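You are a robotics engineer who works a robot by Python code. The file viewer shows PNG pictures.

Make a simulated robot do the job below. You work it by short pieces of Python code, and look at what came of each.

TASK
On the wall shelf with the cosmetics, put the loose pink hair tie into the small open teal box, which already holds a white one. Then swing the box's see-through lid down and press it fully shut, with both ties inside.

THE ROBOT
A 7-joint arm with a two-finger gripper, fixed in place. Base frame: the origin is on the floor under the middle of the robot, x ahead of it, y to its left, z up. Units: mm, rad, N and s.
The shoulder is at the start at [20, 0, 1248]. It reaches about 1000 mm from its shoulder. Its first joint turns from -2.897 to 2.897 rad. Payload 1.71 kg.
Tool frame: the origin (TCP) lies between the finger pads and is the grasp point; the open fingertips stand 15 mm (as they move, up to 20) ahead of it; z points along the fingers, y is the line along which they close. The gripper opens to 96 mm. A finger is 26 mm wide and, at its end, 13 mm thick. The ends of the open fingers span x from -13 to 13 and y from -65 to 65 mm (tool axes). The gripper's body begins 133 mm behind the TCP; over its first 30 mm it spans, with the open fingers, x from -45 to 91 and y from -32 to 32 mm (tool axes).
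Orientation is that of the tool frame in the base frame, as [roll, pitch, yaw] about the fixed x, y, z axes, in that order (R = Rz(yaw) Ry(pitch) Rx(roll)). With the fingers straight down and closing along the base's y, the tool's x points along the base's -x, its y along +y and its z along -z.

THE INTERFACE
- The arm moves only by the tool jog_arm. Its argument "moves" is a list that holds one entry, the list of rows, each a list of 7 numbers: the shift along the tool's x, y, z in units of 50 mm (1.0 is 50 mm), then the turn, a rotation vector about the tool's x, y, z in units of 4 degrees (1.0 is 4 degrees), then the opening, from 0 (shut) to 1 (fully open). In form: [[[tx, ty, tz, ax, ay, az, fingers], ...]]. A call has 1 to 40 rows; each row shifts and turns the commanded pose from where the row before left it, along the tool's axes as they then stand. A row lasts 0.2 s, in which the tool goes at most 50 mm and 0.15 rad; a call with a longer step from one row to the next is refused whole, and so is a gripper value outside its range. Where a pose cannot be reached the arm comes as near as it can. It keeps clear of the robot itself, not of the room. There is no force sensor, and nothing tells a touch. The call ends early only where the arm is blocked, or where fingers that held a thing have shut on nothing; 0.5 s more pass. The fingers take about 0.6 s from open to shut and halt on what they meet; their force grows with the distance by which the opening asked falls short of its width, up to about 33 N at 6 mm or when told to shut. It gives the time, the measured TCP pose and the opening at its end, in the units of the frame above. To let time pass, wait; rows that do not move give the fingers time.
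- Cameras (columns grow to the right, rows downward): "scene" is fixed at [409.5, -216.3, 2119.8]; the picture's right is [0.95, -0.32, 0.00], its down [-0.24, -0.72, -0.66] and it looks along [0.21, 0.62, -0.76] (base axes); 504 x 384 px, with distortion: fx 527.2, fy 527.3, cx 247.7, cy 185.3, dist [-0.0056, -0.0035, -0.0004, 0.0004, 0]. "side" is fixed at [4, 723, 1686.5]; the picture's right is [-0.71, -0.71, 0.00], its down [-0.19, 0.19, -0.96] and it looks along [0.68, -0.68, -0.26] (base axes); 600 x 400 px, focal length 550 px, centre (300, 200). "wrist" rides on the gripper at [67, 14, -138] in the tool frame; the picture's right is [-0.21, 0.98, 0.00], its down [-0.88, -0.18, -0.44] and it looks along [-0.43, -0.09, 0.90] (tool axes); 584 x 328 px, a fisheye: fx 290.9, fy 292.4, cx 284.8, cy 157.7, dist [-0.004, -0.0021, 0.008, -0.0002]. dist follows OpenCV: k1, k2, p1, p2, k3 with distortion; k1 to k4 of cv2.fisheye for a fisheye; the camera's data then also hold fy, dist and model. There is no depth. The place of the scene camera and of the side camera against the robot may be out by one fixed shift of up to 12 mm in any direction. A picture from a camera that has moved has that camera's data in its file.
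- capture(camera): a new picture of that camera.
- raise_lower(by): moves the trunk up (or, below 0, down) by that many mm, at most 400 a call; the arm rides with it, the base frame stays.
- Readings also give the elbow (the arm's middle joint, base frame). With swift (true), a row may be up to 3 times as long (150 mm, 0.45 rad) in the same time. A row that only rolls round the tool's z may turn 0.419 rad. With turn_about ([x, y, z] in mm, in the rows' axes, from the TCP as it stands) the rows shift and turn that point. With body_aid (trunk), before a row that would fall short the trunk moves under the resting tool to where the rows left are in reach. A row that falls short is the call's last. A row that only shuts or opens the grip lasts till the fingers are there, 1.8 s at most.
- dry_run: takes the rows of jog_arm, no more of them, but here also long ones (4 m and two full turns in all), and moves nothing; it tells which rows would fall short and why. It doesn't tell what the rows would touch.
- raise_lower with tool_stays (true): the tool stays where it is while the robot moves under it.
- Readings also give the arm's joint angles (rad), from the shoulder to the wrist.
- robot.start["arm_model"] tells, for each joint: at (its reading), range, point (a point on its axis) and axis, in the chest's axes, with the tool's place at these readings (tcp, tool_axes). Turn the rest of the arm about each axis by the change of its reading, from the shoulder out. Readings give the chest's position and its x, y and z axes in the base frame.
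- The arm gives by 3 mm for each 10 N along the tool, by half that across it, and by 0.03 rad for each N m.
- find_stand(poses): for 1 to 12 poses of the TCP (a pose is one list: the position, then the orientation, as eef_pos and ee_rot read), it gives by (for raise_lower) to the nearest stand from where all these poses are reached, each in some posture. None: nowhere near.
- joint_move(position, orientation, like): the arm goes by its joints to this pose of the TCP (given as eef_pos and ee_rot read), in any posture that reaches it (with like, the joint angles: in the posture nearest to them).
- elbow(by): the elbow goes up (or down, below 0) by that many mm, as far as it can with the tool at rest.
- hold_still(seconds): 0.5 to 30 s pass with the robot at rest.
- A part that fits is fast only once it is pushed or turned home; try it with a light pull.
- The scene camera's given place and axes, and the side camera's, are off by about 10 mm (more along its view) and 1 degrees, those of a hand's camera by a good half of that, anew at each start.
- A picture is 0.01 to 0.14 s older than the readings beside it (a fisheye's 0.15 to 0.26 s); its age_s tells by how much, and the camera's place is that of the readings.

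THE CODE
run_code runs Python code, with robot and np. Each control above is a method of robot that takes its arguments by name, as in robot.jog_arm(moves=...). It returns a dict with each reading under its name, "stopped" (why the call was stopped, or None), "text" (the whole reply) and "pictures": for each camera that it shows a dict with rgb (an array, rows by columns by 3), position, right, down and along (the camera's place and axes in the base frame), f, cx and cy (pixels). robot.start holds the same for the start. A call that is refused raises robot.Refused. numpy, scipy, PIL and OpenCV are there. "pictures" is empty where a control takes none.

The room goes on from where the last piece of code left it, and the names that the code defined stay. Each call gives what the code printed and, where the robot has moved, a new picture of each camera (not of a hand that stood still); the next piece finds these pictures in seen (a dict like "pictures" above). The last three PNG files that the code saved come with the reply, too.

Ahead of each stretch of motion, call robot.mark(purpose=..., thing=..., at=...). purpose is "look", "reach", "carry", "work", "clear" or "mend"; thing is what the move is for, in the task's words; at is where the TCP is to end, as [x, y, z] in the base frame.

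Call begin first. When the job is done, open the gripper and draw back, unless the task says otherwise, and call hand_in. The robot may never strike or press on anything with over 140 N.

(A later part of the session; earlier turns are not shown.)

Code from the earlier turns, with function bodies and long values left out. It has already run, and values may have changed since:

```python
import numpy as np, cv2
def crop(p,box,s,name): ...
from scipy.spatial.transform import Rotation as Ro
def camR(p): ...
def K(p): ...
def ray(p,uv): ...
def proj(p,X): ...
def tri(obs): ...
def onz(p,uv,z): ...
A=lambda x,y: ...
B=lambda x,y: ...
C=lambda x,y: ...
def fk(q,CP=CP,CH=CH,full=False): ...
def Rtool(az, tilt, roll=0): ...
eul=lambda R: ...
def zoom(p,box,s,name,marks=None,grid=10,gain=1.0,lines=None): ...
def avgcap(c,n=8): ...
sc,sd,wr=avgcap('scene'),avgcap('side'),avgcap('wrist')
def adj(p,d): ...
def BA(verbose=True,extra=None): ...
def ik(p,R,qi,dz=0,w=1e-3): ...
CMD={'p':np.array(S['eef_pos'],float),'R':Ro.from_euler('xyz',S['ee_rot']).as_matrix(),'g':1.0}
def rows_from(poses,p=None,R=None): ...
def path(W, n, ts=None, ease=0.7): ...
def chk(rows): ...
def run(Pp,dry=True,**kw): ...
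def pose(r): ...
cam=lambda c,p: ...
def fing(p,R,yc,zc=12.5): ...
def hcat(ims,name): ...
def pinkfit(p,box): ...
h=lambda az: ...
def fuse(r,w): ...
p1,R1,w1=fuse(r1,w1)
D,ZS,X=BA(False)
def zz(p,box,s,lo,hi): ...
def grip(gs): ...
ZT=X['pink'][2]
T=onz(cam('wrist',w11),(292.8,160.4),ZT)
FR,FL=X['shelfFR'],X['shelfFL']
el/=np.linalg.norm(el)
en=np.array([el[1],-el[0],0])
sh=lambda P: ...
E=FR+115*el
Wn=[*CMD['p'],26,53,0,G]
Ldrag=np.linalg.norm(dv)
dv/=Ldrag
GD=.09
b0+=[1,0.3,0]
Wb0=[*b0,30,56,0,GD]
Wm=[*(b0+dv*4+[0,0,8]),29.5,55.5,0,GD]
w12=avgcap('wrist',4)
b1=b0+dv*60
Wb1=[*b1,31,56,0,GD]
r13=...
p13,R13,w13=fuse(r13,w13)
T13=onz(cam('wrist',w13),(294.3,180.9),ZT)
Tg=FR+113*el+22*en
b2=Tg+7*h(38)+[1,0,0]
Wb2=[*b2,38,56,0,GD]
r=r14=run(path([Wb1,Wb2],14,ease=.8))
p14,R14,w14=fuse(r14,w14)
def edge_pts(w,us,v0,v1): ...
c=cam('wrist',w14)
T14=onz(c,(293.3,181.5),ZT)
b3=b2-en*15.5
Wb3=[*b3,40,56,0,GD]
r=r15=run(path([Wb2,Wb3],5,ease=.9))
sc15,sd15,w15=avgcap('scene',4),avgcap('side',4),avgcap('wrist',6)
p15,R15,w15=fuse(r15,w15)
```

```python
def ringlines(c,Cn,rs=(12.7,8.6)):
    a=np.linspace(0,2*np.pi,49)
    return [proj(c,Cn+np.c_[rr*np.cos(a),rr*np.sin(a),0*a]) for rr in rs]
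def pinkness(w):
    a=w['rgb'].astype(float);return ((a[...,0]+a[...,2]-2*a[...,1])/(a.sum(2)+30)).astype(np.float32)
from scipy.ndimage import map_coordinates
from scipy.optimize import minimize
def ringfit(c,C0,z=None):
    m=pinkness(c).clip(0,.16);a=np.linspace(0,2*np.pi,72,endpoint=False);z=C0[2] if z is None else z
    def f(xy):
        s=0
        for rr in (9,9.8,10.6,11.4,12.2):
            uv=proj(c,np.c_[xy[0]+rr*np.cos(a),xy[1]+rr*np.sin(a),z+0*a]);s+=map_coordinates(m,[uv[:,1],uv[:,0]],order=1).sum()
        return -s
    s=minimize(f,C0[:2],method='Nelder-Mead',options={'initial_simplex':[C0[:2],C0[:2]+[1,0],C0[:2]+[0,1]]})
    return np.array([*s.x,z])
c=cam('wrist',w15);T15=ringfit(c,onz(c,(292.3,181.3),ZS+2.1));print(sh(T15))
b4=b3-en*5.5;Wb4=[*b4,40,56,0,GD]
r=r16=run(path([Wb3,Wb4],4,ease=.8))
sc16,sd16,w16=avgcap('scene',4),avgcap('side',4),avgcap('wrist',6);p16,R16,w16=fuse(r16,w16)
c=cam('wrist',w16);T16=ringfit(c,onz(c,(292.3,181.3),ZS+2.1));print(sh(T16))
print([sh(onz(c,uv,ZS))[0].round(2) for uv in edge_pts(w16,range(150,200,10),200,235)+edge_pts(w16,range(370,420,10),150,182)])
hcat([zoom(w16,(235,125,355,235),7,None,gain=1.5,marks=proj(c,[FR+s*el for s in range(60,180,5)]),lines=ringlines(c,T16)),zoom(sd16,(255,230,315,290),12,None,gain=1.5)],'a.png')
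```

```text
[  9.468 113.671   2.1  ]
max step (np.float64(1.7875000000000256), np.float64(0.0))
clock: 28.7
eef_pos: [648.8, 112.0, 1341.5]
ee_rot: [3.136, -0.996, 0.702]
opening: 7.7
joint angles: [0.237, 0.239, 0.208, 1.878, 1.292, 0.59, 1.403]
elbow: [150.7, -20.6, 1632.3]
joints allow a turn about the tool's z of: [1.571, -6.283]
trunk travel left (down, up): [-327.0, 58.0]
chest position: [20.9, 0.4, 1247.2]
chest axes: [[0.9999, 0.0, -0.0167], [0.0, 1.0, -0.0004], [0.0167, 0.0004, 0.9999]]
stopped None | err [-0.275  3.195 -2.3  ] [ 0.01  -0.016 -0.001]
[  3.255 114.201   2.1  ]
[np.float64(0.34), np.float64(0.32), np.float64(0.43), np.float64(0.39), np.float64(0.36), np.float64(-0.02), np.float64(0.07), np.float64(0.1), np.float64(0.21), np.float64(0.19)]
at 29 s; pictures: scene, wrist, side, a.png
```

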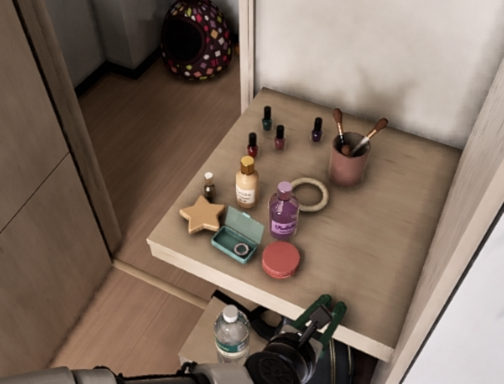

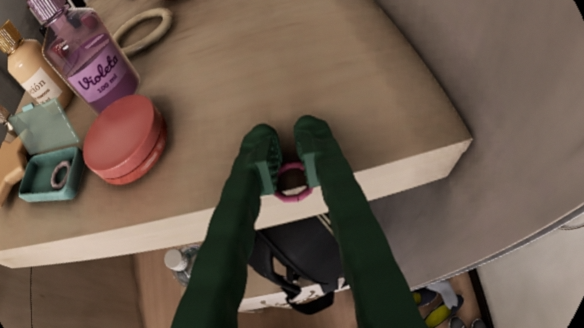

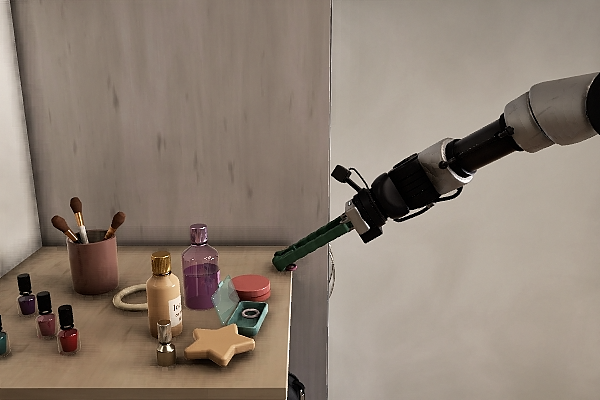

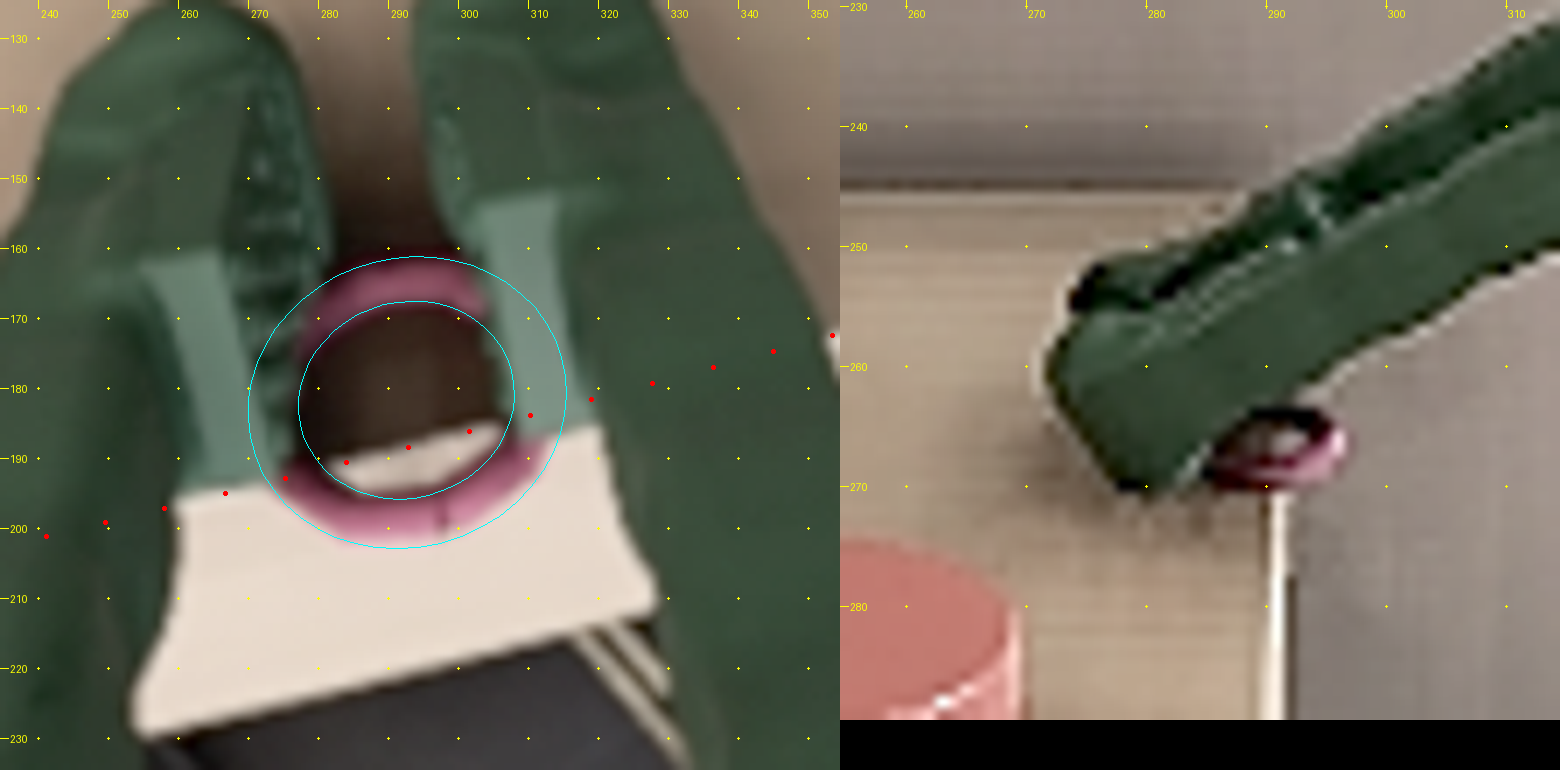

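```python
SP=lambda d,s,z:np.array([*(FR+d*en+s*el)[:2],ZS+z])
print(sh(b4))
sT=114.2
Wpre=[*SP(-33,sT-.5,20),45,60,-90,.24]
Pp=path([Wb4,[*(b4+2.5*en+[0,0,5]),40,56,0,GD]],2,ease=.3)
Pp+=path([[*(b4+2.5*en+[0,0,5]),40,56,0,GD],[*SP(8,sT,46),41,56.5,-14,.13],[*SP(-25,sT,46),44,59,-64,.24],Wpre],15,ts=[0,.22,.68,1],ease=.3)
# clearance of the tip ends to tie and shelf
for p,R,g in Pp:
    tips=np.array([sh(p+R@[x,s*(g*48+7),13]) for x in (-6.5,6.5) for s in (1,-1)]);i=tips[:,2].argmin();print(tips[i].round(0),end=' ')
robot.mark(purpose='reach',thing='loose pink hair tie',at=[float(v) for v in SP(-14,sT,7.6)])
r=r17=run(Pp)
sc17,sd17,w17=avgcap('scene',4),avgcap('side',4),avgcap('wrist',6);p17,R17,w17=fuse(r17,w17);print(sh(p17))
c=cam('wrist',w17)
hcat([zoom(w17,(235,95,355,215),6,None,gain=1.5,marks=proj(c,[FR+s*el for s in range(60,180,5)]),lines=ringlines(c,T16)),zoom(sd17,(275,230,335,290),12,None,gain=1.5,marks=proj(cam('side',sd17),np.vstack([fing(p17,R17,18.5,13),T16])))],'a.png')
```

```text
[  8.657 111.451  21.844]
[ 16. 100.  12.] [ 17. 100.  14.] [ 19. 123.  20.] [ 17. 123.  26.] [ 16. 124.  30.] [ 14. 125.  31.] [  9. 126.  29.] [  2. 125.  28.] [ -6. 124.  26.] [-14. 121.  24.] [-20. 119.  23.] [-24. 116.  23.] [-27. 114.  20.] [-29. 112.  15.] [-30. 110.   9.] [-31. 108.   3.] [-31. 107.  -3.] max step (np.float64(7.028786039381366), np.float64(0.16606498835183844))
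Traceback (most recent call last):
  File "code33", line 12, in <module>
    r=r17=run(Pp)
          ~~~^^^^
  File "code10", line 8, in run
    r=robot.jog_arm(moves=[rows],**kw)
Refused: row 9 steps farther than a row can; nothing moved
at 29 s; pictures: scene, wrist, side
```

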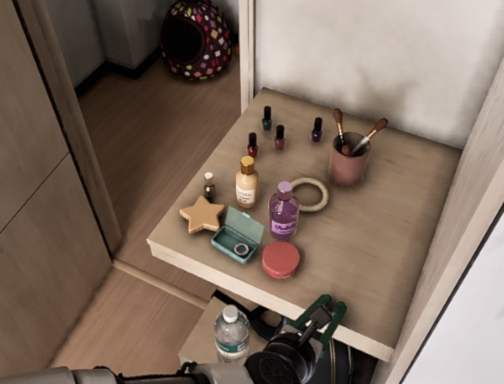

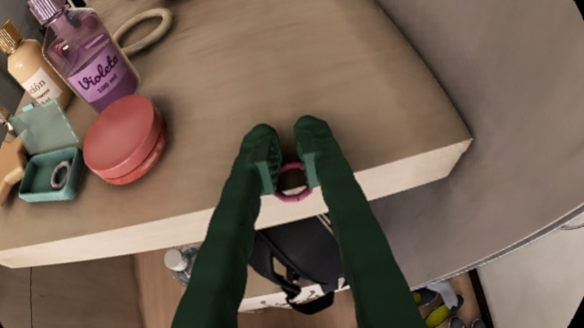

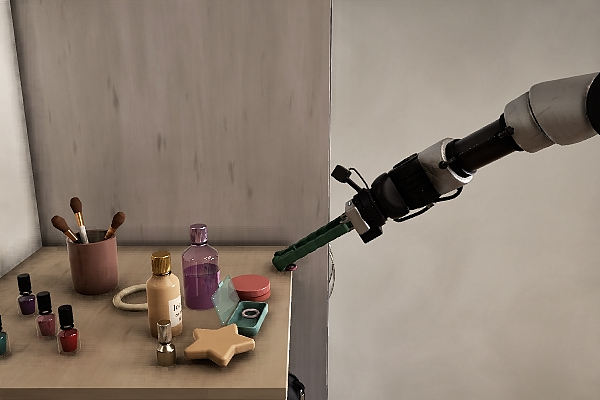

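```python
Pp=path([Wb4,[*(b4+2.5*en+[0,0,5]),40,56,0,GD]],2,ease=.3)
Pp+=path([[*(b4+2.5*en+[0,0,5]),40,56,0,GD],[*SP(8,sT,46),41,56.5,-16,.13],[*SP(-25,sT,46),44,59,-64,.24],Wpre],17,ts=[0,.22,.68,1],ease=.25)
r=r17=run(Pp)
sc17,sd17,w17=avgcap('scene',4),avgcap('side',4),avgcap('wrist',6);p17,R17,w17=fuse(r17,w17);print(sh(p17))
c=cam('wrist',w17)
hcat([zoom(w17,(235,95,355,215),6,None,gain=1.5,marks=proj(c,[FR+s*el for s in range(60,180,5)]),lines=ringlines(c,T16)),zoom(sd17,(275,230,335,290),12,None,gain=1.5,marks=proj(cam('side',sd17),np.vstack([fing(p17,R17,18.5,13),T16])))],'a.png')
```

```text
max step (np.float64(6.078516598828405), np.float64(0.13431980718494466))
clock: 33.1
eef_pos: [617.8, 81.6, 1337.0]
ee_rot: [2.087, 0.007, 2.353]
opening: 21.1
joint angles: [0.45, 0.22, 0.312, 1.972, 1.384, 0.738, -0.398]
elbow: [132.8, -42.3, 1632.0]
joints allow a turn about the tool's z of: [3.316, -2.618]
trunk travel left (down, up): [-327.0, 58.0]
chest position: [20.6, -0.0, 1247.2]
chest axes: [[0.9999, 0.0, -0.0164], [0.0, 1.0, -0.0001], [0.0164, 0.0001, 0.9999]]
stopped None | err [-0.189  0.616 -4.956] [ 0.    -0.01  -0.003]
[-33.116 114.192  15.047]
at 33 s; pictures: scene, wrist, side, a.png
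```

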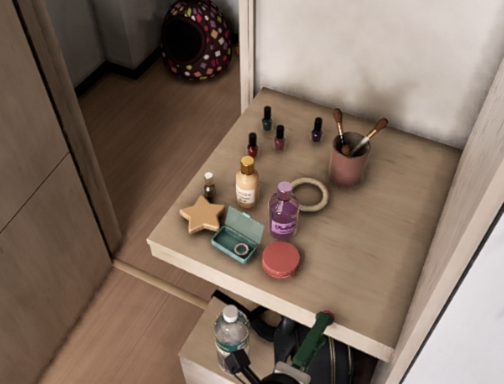

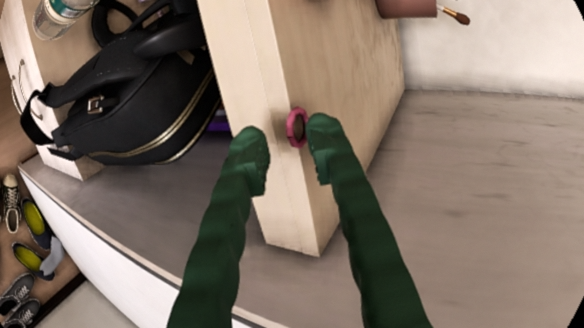

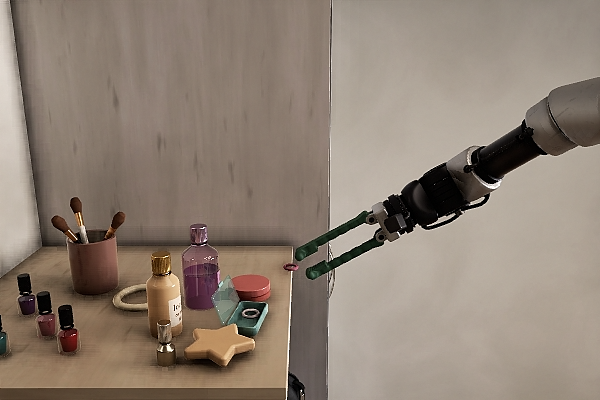

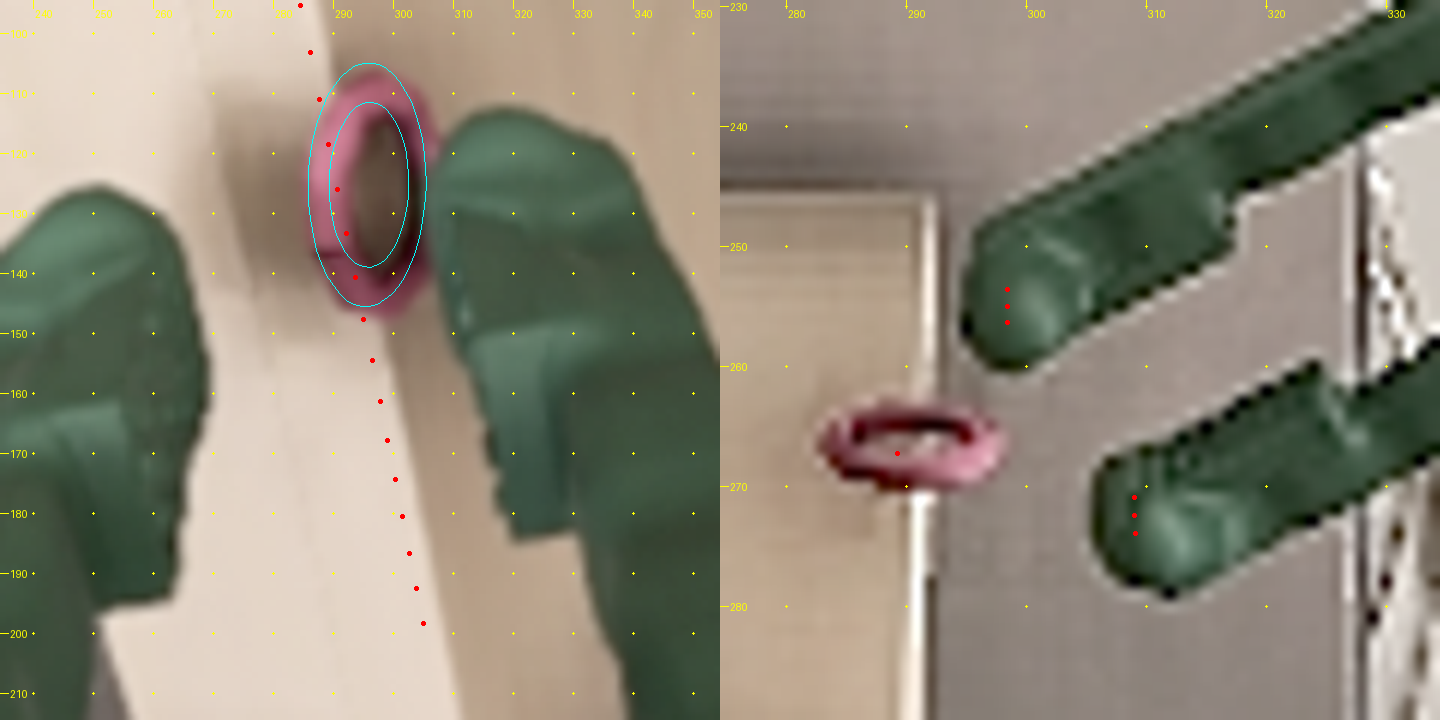

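```python
Wg=list(Wpre);Wg[:3]=np.array(Wpre[:3])+18.6*en-0.8*el+[0,0,-5.4]
r=r18=run(path([Wpre,Wg],5,ease=.9))
sc18,sd18,w18=avgcap('scene',4),avgcap('side',4),avgcap('wrist',6);p18,R18,w18=fuse(r18,w18);print(sh(p18))
c=cam('wrist',w18)
hcat([zoom(w18,(235,95,355,215),6,None,gain=1.5),zoom(sd18,(265,235,325,295),12,None,gain=1.5,marks=proj(cam('side',sd17),fing(p18,R18,17.7,13)))],'a.png')
```

```text
max step (np.float64(5.551729367467468), np.float64(0.0))
clock: 35.2
eef_pos: [630.5, 95.1, 1331.4]
ee_rot: [2.085, 0.005, 2.351]
opening: 21.1
joint angles: [0.422, 0.253, 0.325, 1.946, 1.395, 0.698, -0.393]
elbow: [150.9, -46.4, 1631.1]
joints allow a turn about the tool's z of: [3.316, -2.618]
trunk travel left (down, up): [-327.0, 58.0]
chest position: [20.8, -0.1, 1247.2]
chest axes: [[0.9999, 0.0, -0.0166], [0.0, 1.0, 0.0], [0.0166, 0.0, 0.9999]]
stopped None | err [-1.225  1.549 -5.156] [ 0.003 -0.01  -0.005]
[-14.577 114.044   9.692]
at 35 s; pictures: scene, wrist, side, a.png
```

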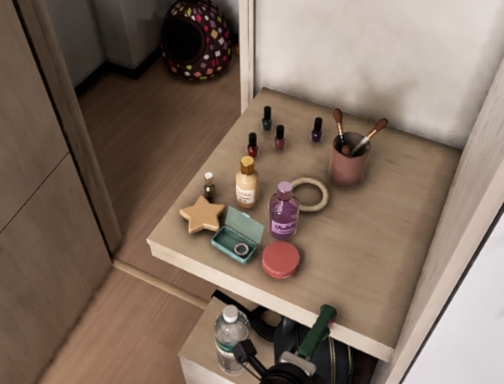

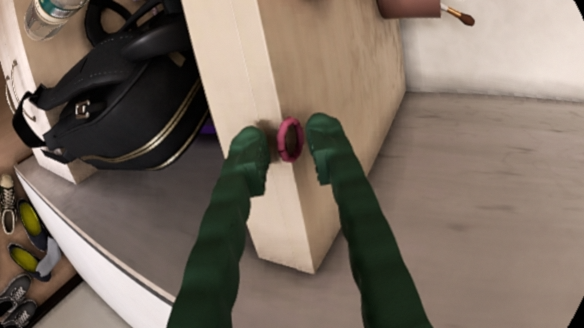

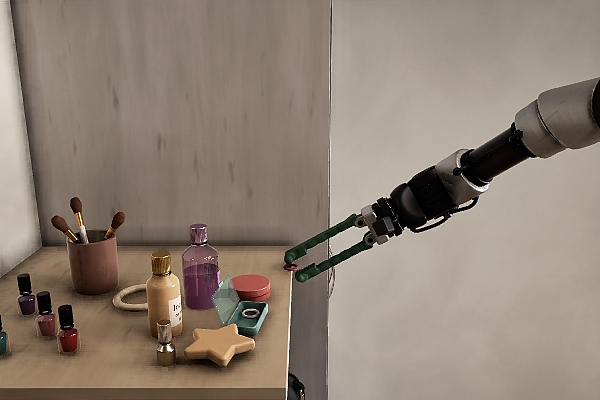

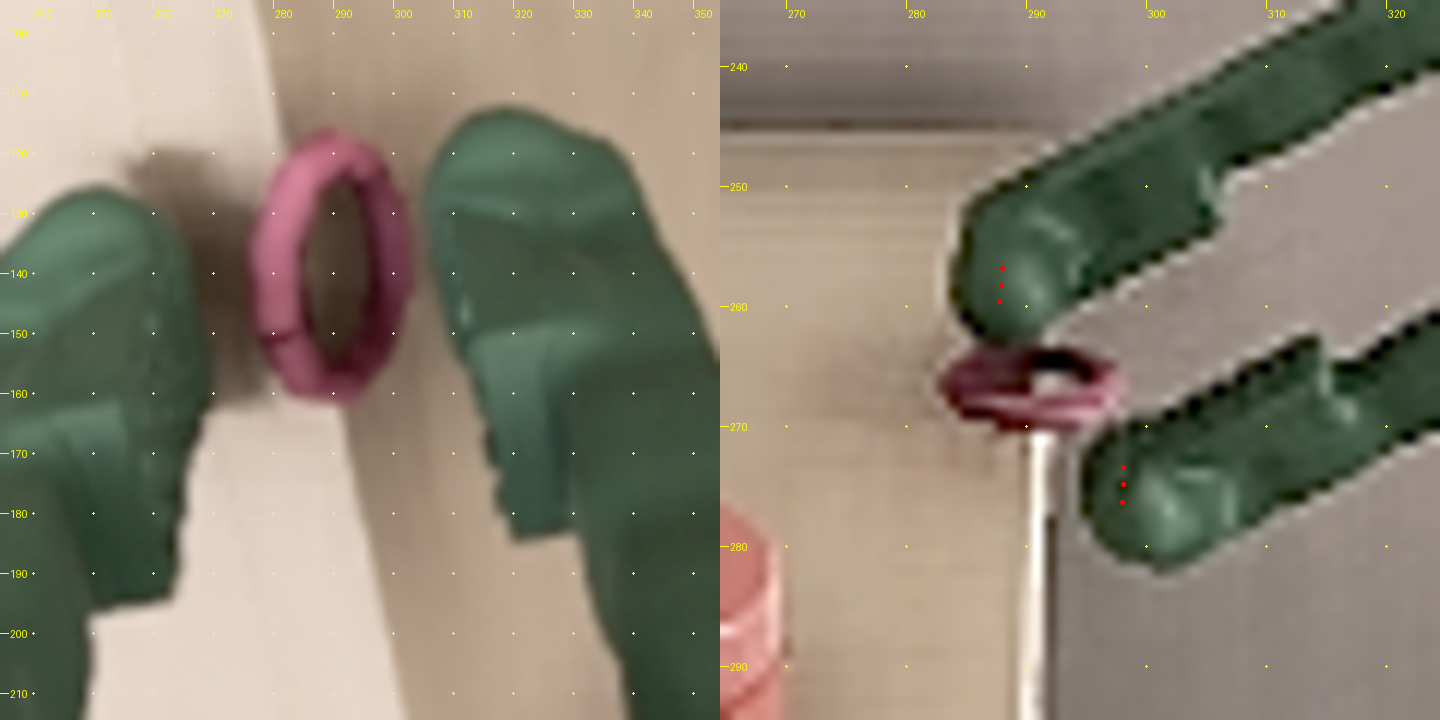

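```python
Rg=Rtool(45,60,-90);pg=np.array(Wg[:3])
Pp=[(pg,Rg,.14),(pg,Rg,.07),(pg+[0,0,1.5],Rg,0),(pg+[0,0,4],Rg,0),(pg+[0,0,8],Rg,0),(pg+[0,0,13]+1*en,Rg,0),(pg+[0,0,19]+4*en,Rg,0),(pg+[0,0,24]+9*en,Rg,0)]
robot.mark(purpose='carry',thing='loose pink hair tie',at=[520,292,1360])
r=r19=run(Pp)
sc19,sd19,w19=avgcap('scene',4),avgcap('side',4),avgcap('wrist',6);p19,R19,w19=fuse(r19,w19);print(sh(p19))
hcat([zoom(w19,(235,85,355,205),5,None,gain=1.5),zoom(sd19,(260,225,320,285),10,None,gain=1.5),zoom(sc19,(305,275,365,335),8,None,gain=1.5)],'a.png')
```

```text
max step (np.float64(7.071067811865491), np.float64(0.0))
clock: 37.5
eef_pos: [637.6, 98.7, 1355.6]
ee_rot: [2.09, 0.004, 2.348]
opening: 1.4
joint angles: [0.396, 0.236, 0.314, 1.885, 1.314, 0.703, -0.271]
elbow: [143.5, -41.2, 1629.6]
joints allow a turn about the tool's z of: [3.142, -2.793]
trunk travel left (down, up): [-327.0, 58.0]
chest position: [20.9, -0.1, 1247.2]
chest axes: [[0.9999, 0.0, -0.0167], [0.0, 1.0, 0.0], [0.0167, 0.0, 0.9999]]
stopped None | err [-0.498 -1.205 -4.956] [ 0.    -0.006 -0.008]
[ -6.605 112.443  33.827]
at 37 s; pictures: scene, wrist, side, a.png
```

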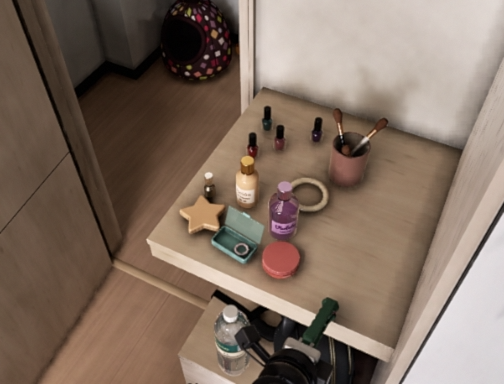

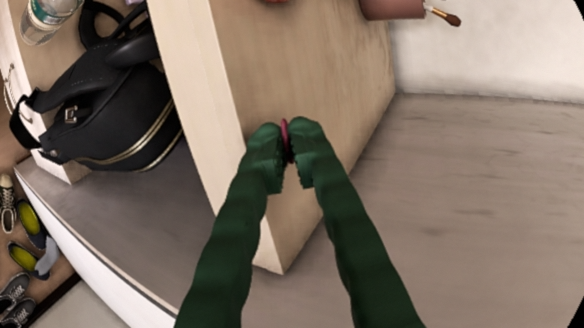

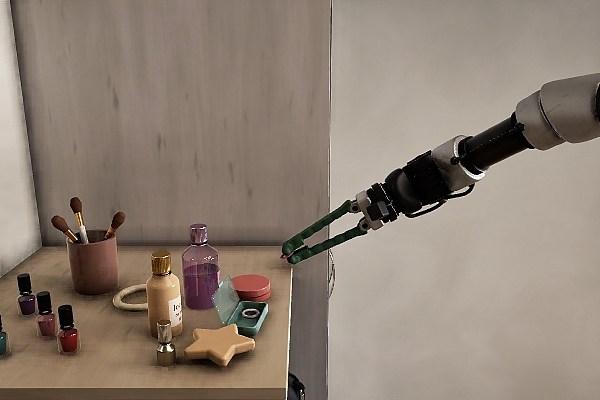

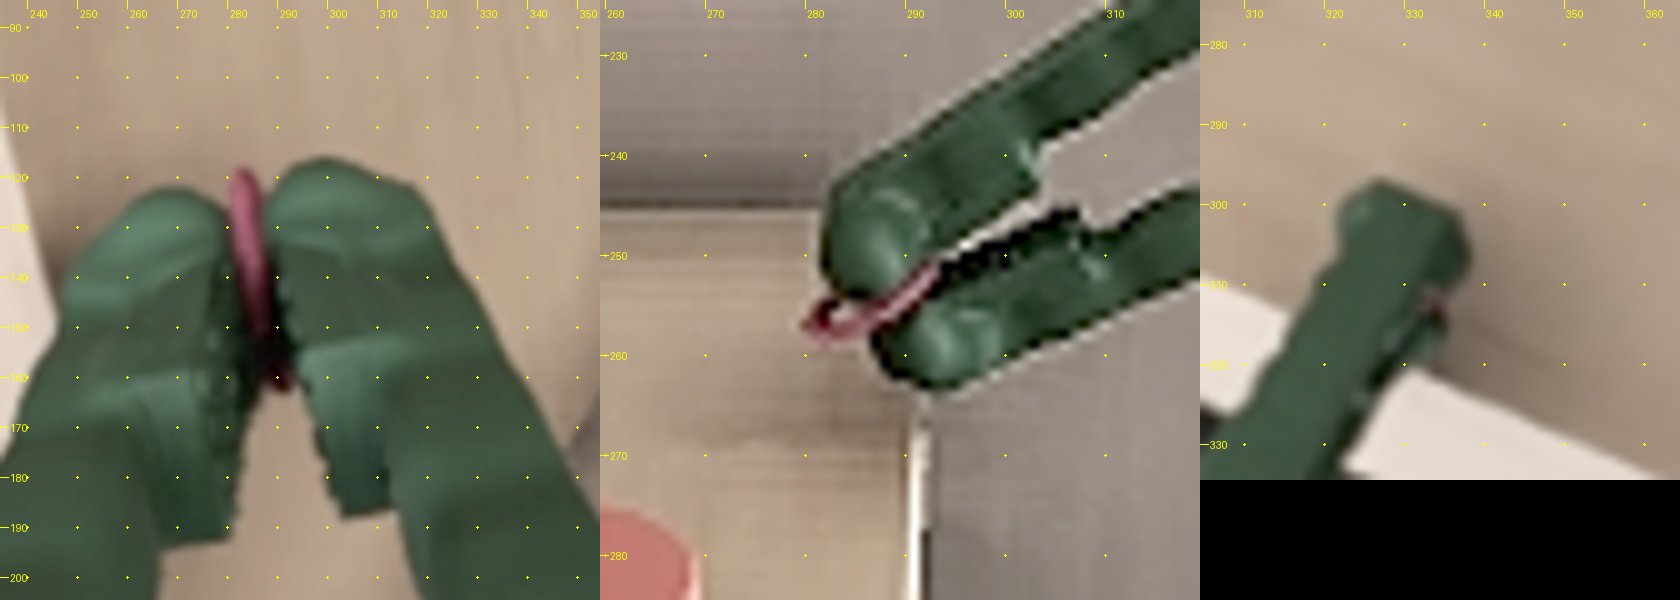

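```python
HL,HR=X['hinL'],X['hinR'];bl=((HL-HR)+(X['lidL']-X['lidR']));bl[2]=0;bl/=np.linalg.norm(bl);bn=np.array([bl[1],-bl[0],0]);HM=(HL+HR)/2
print(np.degrees(np.arctan2(bn[1],bn[0])),HM)
BP=lambda n,l,z:np.array([*(HM+n*bn+l*bl)[:2],ZS+z])
bx=lambda P:np.array([(P-HM)@bn,(P-HM)@bl,P[2]-ZS])
for k in ('white','lidL','lidR','tab','hinL','purpcap','goldcap','redtop'):print(k,bx(X[k]))
def boxlines(c,n0=-42,n1=-2,L=39,zr=15):
    Ls=[[BP(n0,-L,zr),BP(n1,-L,zr),BP(n1,L,zr),BP(n0,L,zr),BP(n0,-L,zr)],[BP(n0,-L,0),BP(n0,L,0),BP(n1,L,0)],[HL,X['lidL'],X['lidR'],HR,HL]]
    o=[]
    for Q in Ls:
        Q=np.array(Q);Q=np.vstack([np.linspace(Q[i],Q[i+1],8) for i in range(len(Q)-1)]);o.append(proj(c,Q))
    return o+ringlines(c,X['white'])
hcat([zoom(w1,(195,60,290,150),8,None,lines=boxlines(cam('wrist',w1)),gain=1.3),zoom(sd,(200,265,275,345),9,None,lines=boxlines(cam('side',sd)),gain=1.3)],'a.png')
hcat([zoom(w16,(0,95,100,210),7,None,lines=boxlines(cam('wrist',w16)),gain=1.3),zoom(sc,(200,195,275,275),10,None,lines=boxlines(cam('scene',sc)),gain=1.3)],'b.png')
```

```text
35.932179111453934 [ 559.928  297.398 1337.59 ]
white [-22.723 -15.808   7.479]
lidL [14.858 38.568 54.303]
lidR [ 14.886 -38.528  54.232]
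tab [14.269 -0.265 55.586]
hinL [ 0.014 38.921 15.567]
purpcap [ 59.12  -47.538 122.021]
goldcap [ 77.524  43.797 112.603]
redtop [ -3.04  -86.206  21.596]
at 37 s; pictures: a.png, b.png
```

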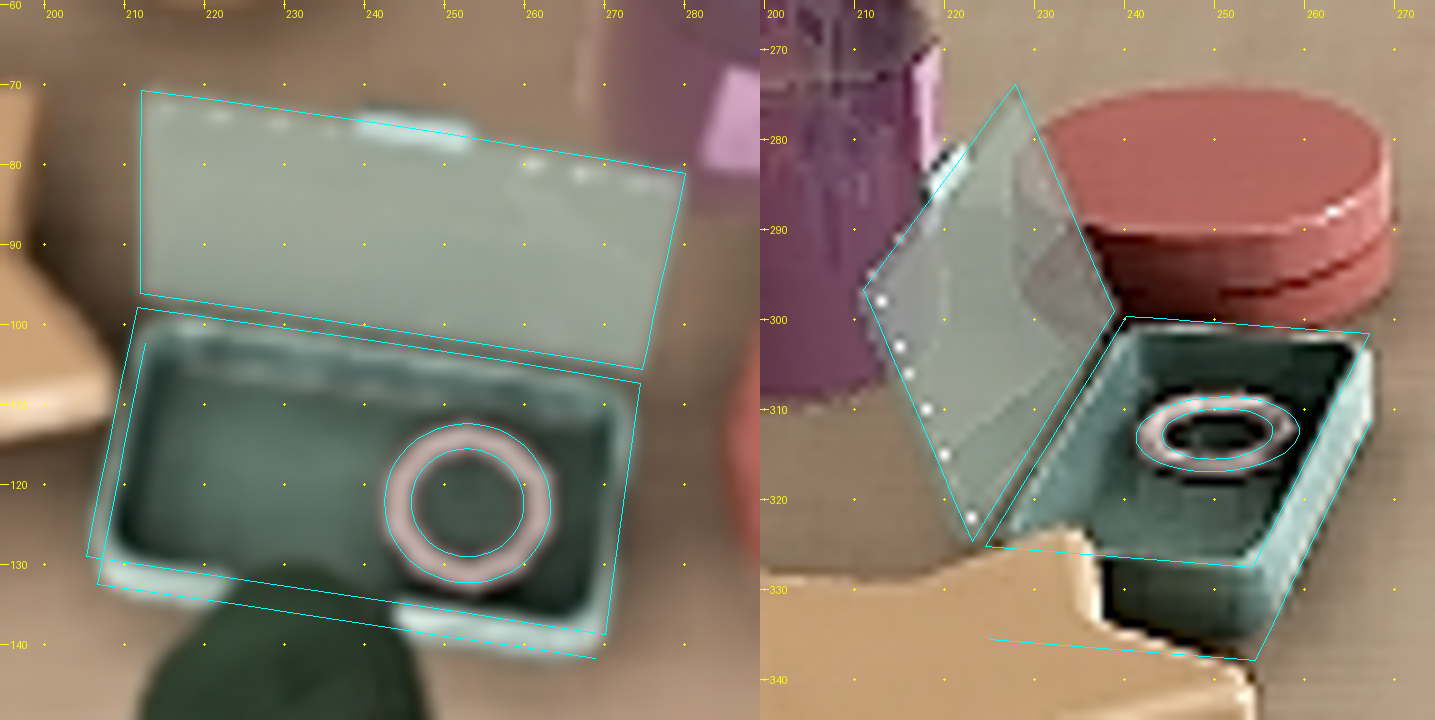

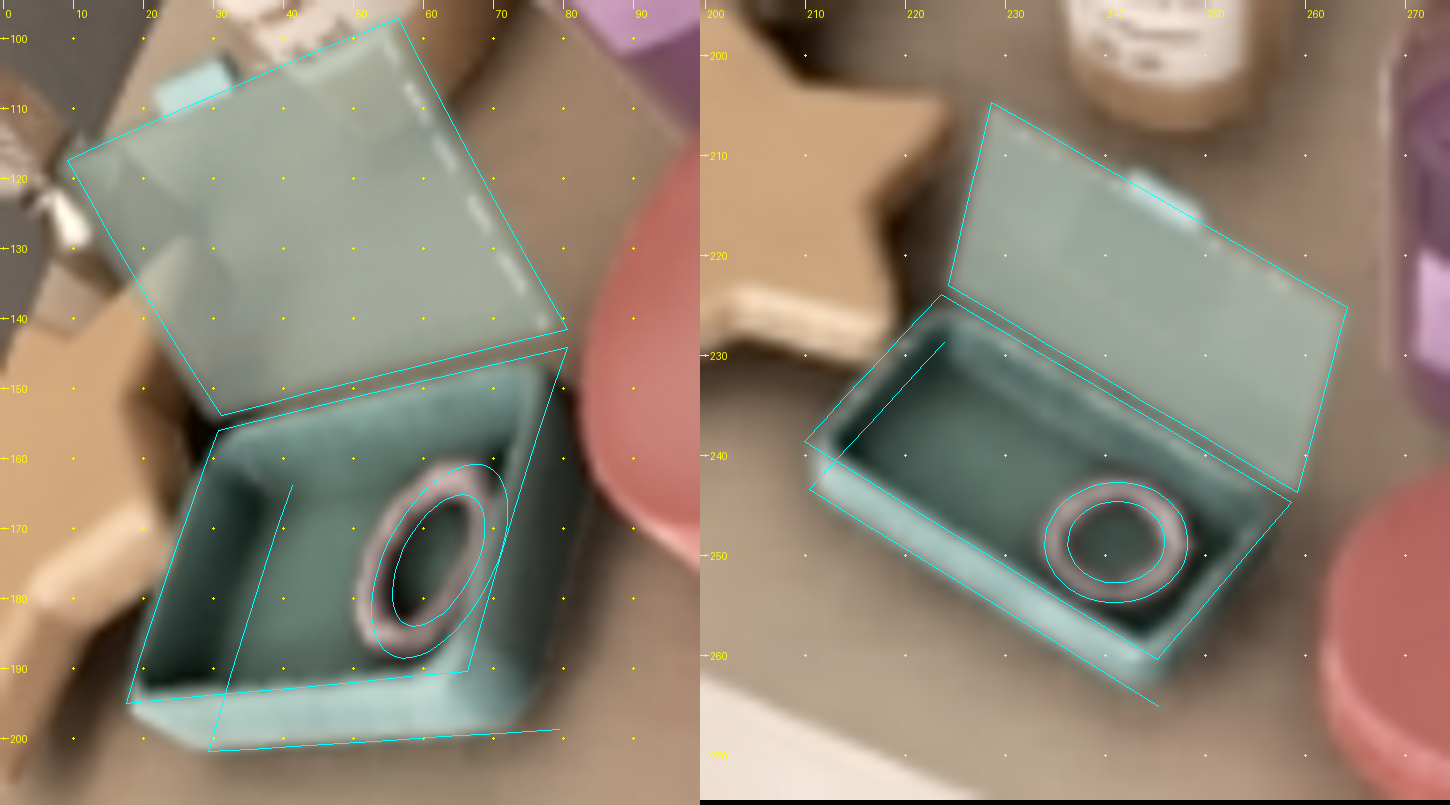

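```python
def resync(dp,dr):
    CMD['p']=CMD['p']+np.array(dp);CMD['R']=Ro.from_rotvec(dr).as_matrix()@CMD['R']
resync([-.6,.3,-5.0],[.001,-.009,-.005])
AZ=36
Wc0=[*CMD['p'],44.7,60.4,-90.3,0]
Wpp=[*BP(-37,18.5,55),AZ,32,-90,0]
Pp=path([Wc0,[*SP(14,150,62),43,53,-90,0],[*SP(30,260,72),38.5,39,-90,0],Wpp],13,ease=.8)
robot.mark(purpose='carry',thing='loose pink hair tie',at=[float(v) for v in BP(-25.5,18.5,35)])
r=r20=run(Pp)
sc20,sd20,w20=avgcap('scene',4),avgcap('side',4),avgcap('wrist',6);p20,R20,w20=fuse(r20,w20);print(bx(p20))
bl_=lambda c:boxlines(c,-43,-2.7,38.5,15)
hcat([zoom(w20,(215,70,385,240),4.5,None,gain=1.3,lines=bl_(cam('wrist',w20))),zoom(sd20,(200,255,290,345),8.5,None,gain=1.3,marks=proj(cam('side',sd),fing(p20,R20,8,13)))],'a.png')
```

```text
max step (np.float64(26.39509679279724), np.float64(0.05839697584345203))
clock: 40.5
eef_pos: [516.8, 288.9, 1377.3]
ee_rot: [2.582, -0.003, 2.2]
opening: 1.4
joint angles: [-0.347, 0.103, 0.194, 1.709, 0.038, 0.761, 1.452]
elbow: [91.2, 31.9, 1644.2]
joints allow a turn about the tool's z of: [1.571, -5.236]
trunk travel left (down, up): [-327.0, 58.0]
chest position: [20.7, -0.0, 1247.2]
chest axes: [[0.9999, 0.0, -0.0165], [0.0, 1.0, -0.0001], [0.0165, 0.0001, 0.9999]]
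stopped None | err [-2.312 -1.765  0.344] [0.003 0.001 0.001]
[-40.326  17.874  55.718]
at 40 s; pictures: scene, wrist, side, a.png
```

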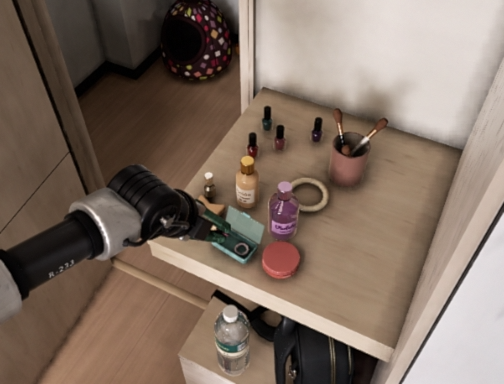

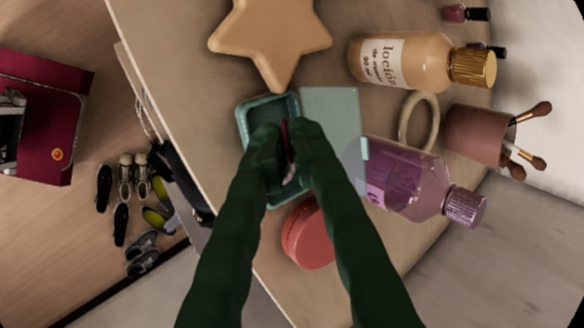

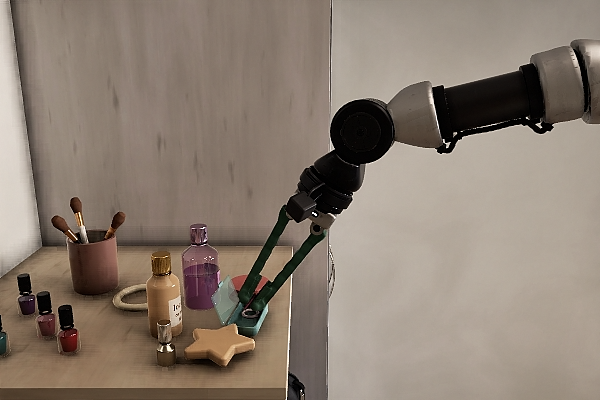

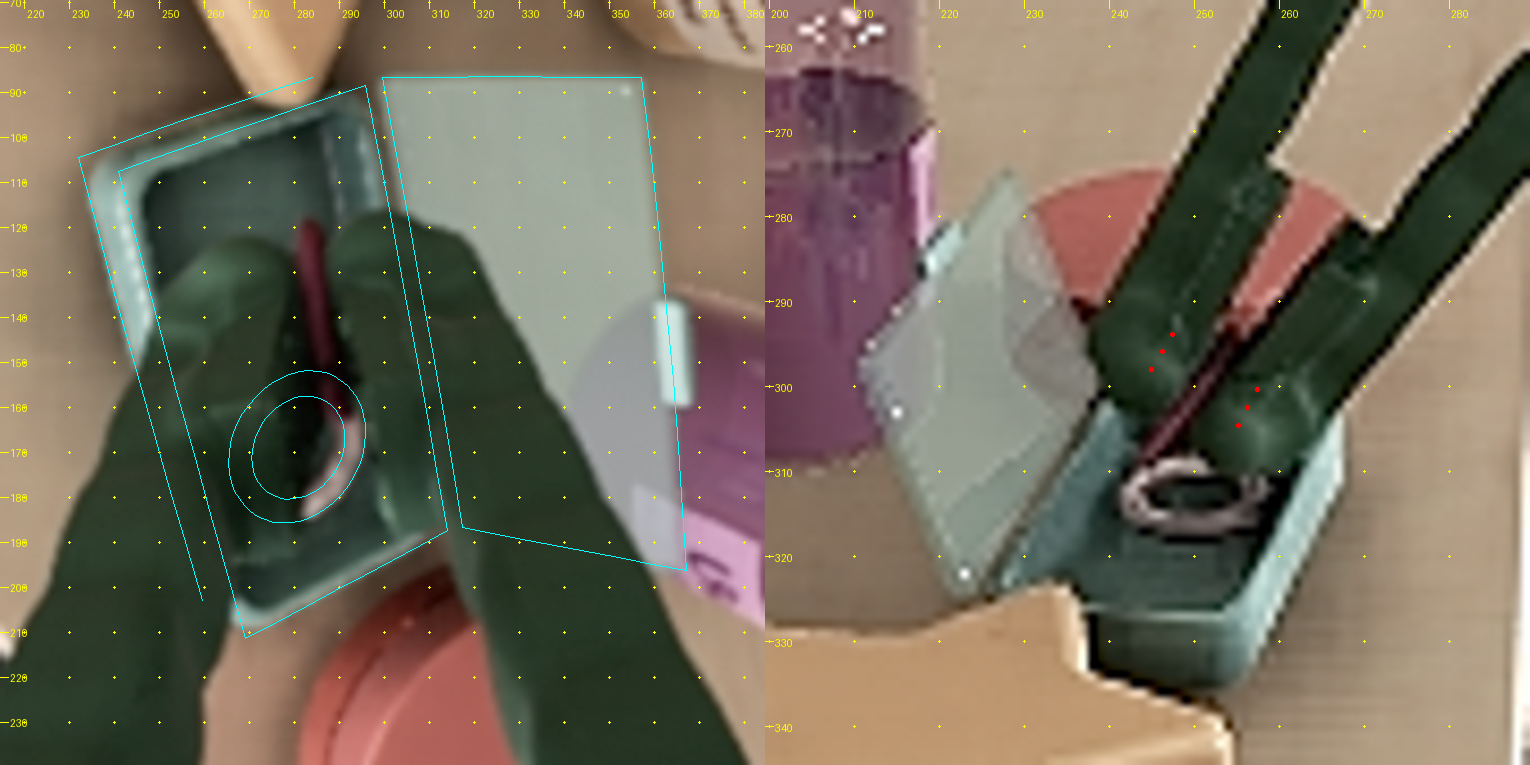

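```python
Wp=list(Wpp);Wp[:3]=np.array(Wpp[:3])+14.3*bn+[0,0,-21]
r=r21=run(path([Wpp,Wp],5,ease=.9))
sc21,sd21,w21=avgcap('scene',4),avgcap('side',4),avgcap('wrist',6);p21,R21,w21=fuse(r21,w21);print(bx(p21))
hcat([zoom(w21,(215,70,385,240),4.5,None,gain=1.5,lines=bl_(cam('wrist',w21))),zoom(sd21,(200,255,290,345),8.5,None,gain=1.6,marks=proj(cam('side',sd),[BP(-40.5,18,15),BP(-5,18,15),BP(-5,18,5.4),BP(-40.5,18,5.4)]))],'a.png')
```

```text
max step (np.float64(7.276420234593369), np.float64(0.0))
clock: 42.0
eef_pos: [528.7, 299.0, 1356.7]
ee_rot: [2.582, -0.003, 2.2]
opening: 1.4
joint angles: [-0.361, 0.15, 0.19, 1.712, 0.024, 0.712, 1.466]
elbow: [108.2, 43.3, 1639.1]
joints allow a turn about the tool's z of: [1.745, -5.236]
trunk travel left (down, up): [-327.0, 58.0]
chest position: [20.8, -0.1, 1247.2]
chest axes: [[0.9999, 0.0, -0.0166], [0.0, 1.0, 0.0], [0.0166, 0.0, 0.9999]]
stopped None | err [-1.991 -0.057  0.744] [0.003 0.001 0.001]
[-24.473  19.044  34.918]
at 42 s; pictures: scene, wrist, side, a.png
```

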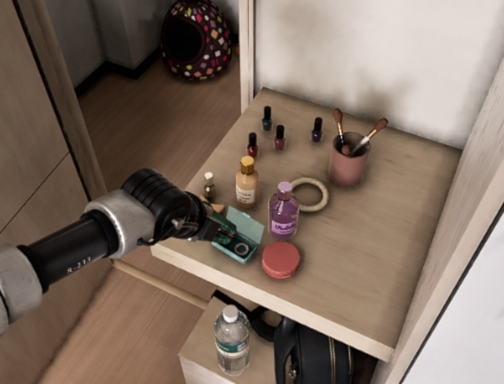

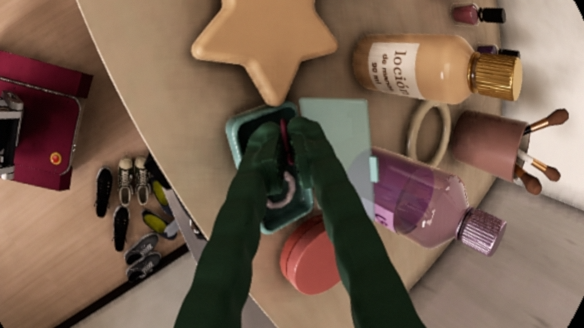

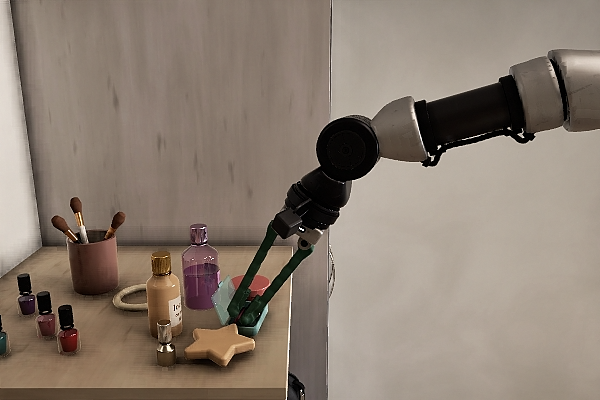

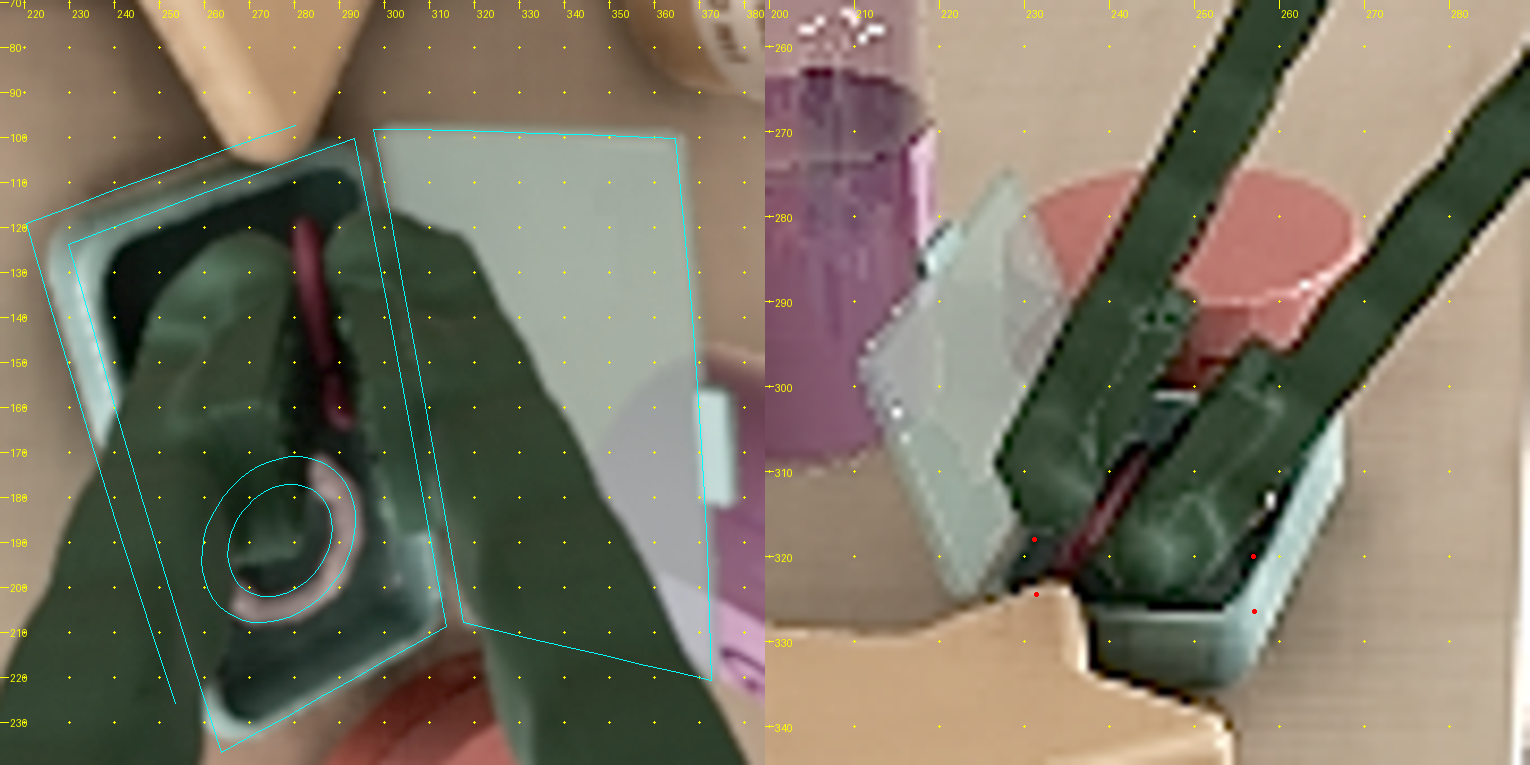

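```python
Rg=Rtool(AZ,32,-90);pg=np.array(Wp[:3]);GO=.085
Wp2=list(Wp);Wp2[6]=GO
Wu=[*(pg-14*bn+[0,0,27]),AZ,31,-90,GO]
robot.mark(purpose='clear',thing='loose pink hair tie',at=[float(v) for v in Wu[:3]])
Pp=[(pg,Rg,GO),(pg,Rg,GO)]+path([Wp2,[*(pg-12*Rg[:,2]),AZ,32,-90,GO],Wu],6,ease=.8)
r=r22=run(Pp)
sc22,sd22,w22=avgcap('scene',4),avgcap('side',4),avgcap('wrist',6);p22,R22,w22=fuse(r22,w22);print(bx(p22))
hcat([zoom(w22,(215,60,385,230),4.5,None,gain=1.5,lines=bl_(cam('wrist',w22))),zoom(sd22,(200,255,290,345),8.5,None,gain=1.6)],'a.png')
```

```text
max step (np.float64(7.040209505572078), np.float64(0.006761664269303637))
clock: 44.5
eef_pos: [517.1, 290.3, 1384.3]
ee_rot: [2.599, -0.005, 2.2]
opening: 8.0
joint angles: [-0.351, 0.112, 0.192, 1.672, 0.035, 0.805, 1.457]
elbow: [95.4, 36.2, 1643.9]
joints allow a turn about the tool's z of: [1.571, -5.236]
trunk travel left (down, up): [-327.0, 58.0]
chest position: [20.7, -0.1, 1247.2]
chest axes: [[0.9999, 0.0, -0.0165], [0.0, 1.0, 0.0], [0.0165, 0.0, 0.9999]]
stopped None | err [-2.255 -0.541  1.344] [0.005 0.002 0.001]
[-39.263  19.054  62.241]
at 45 s; pictures: scene, wrist, side, a.png
```

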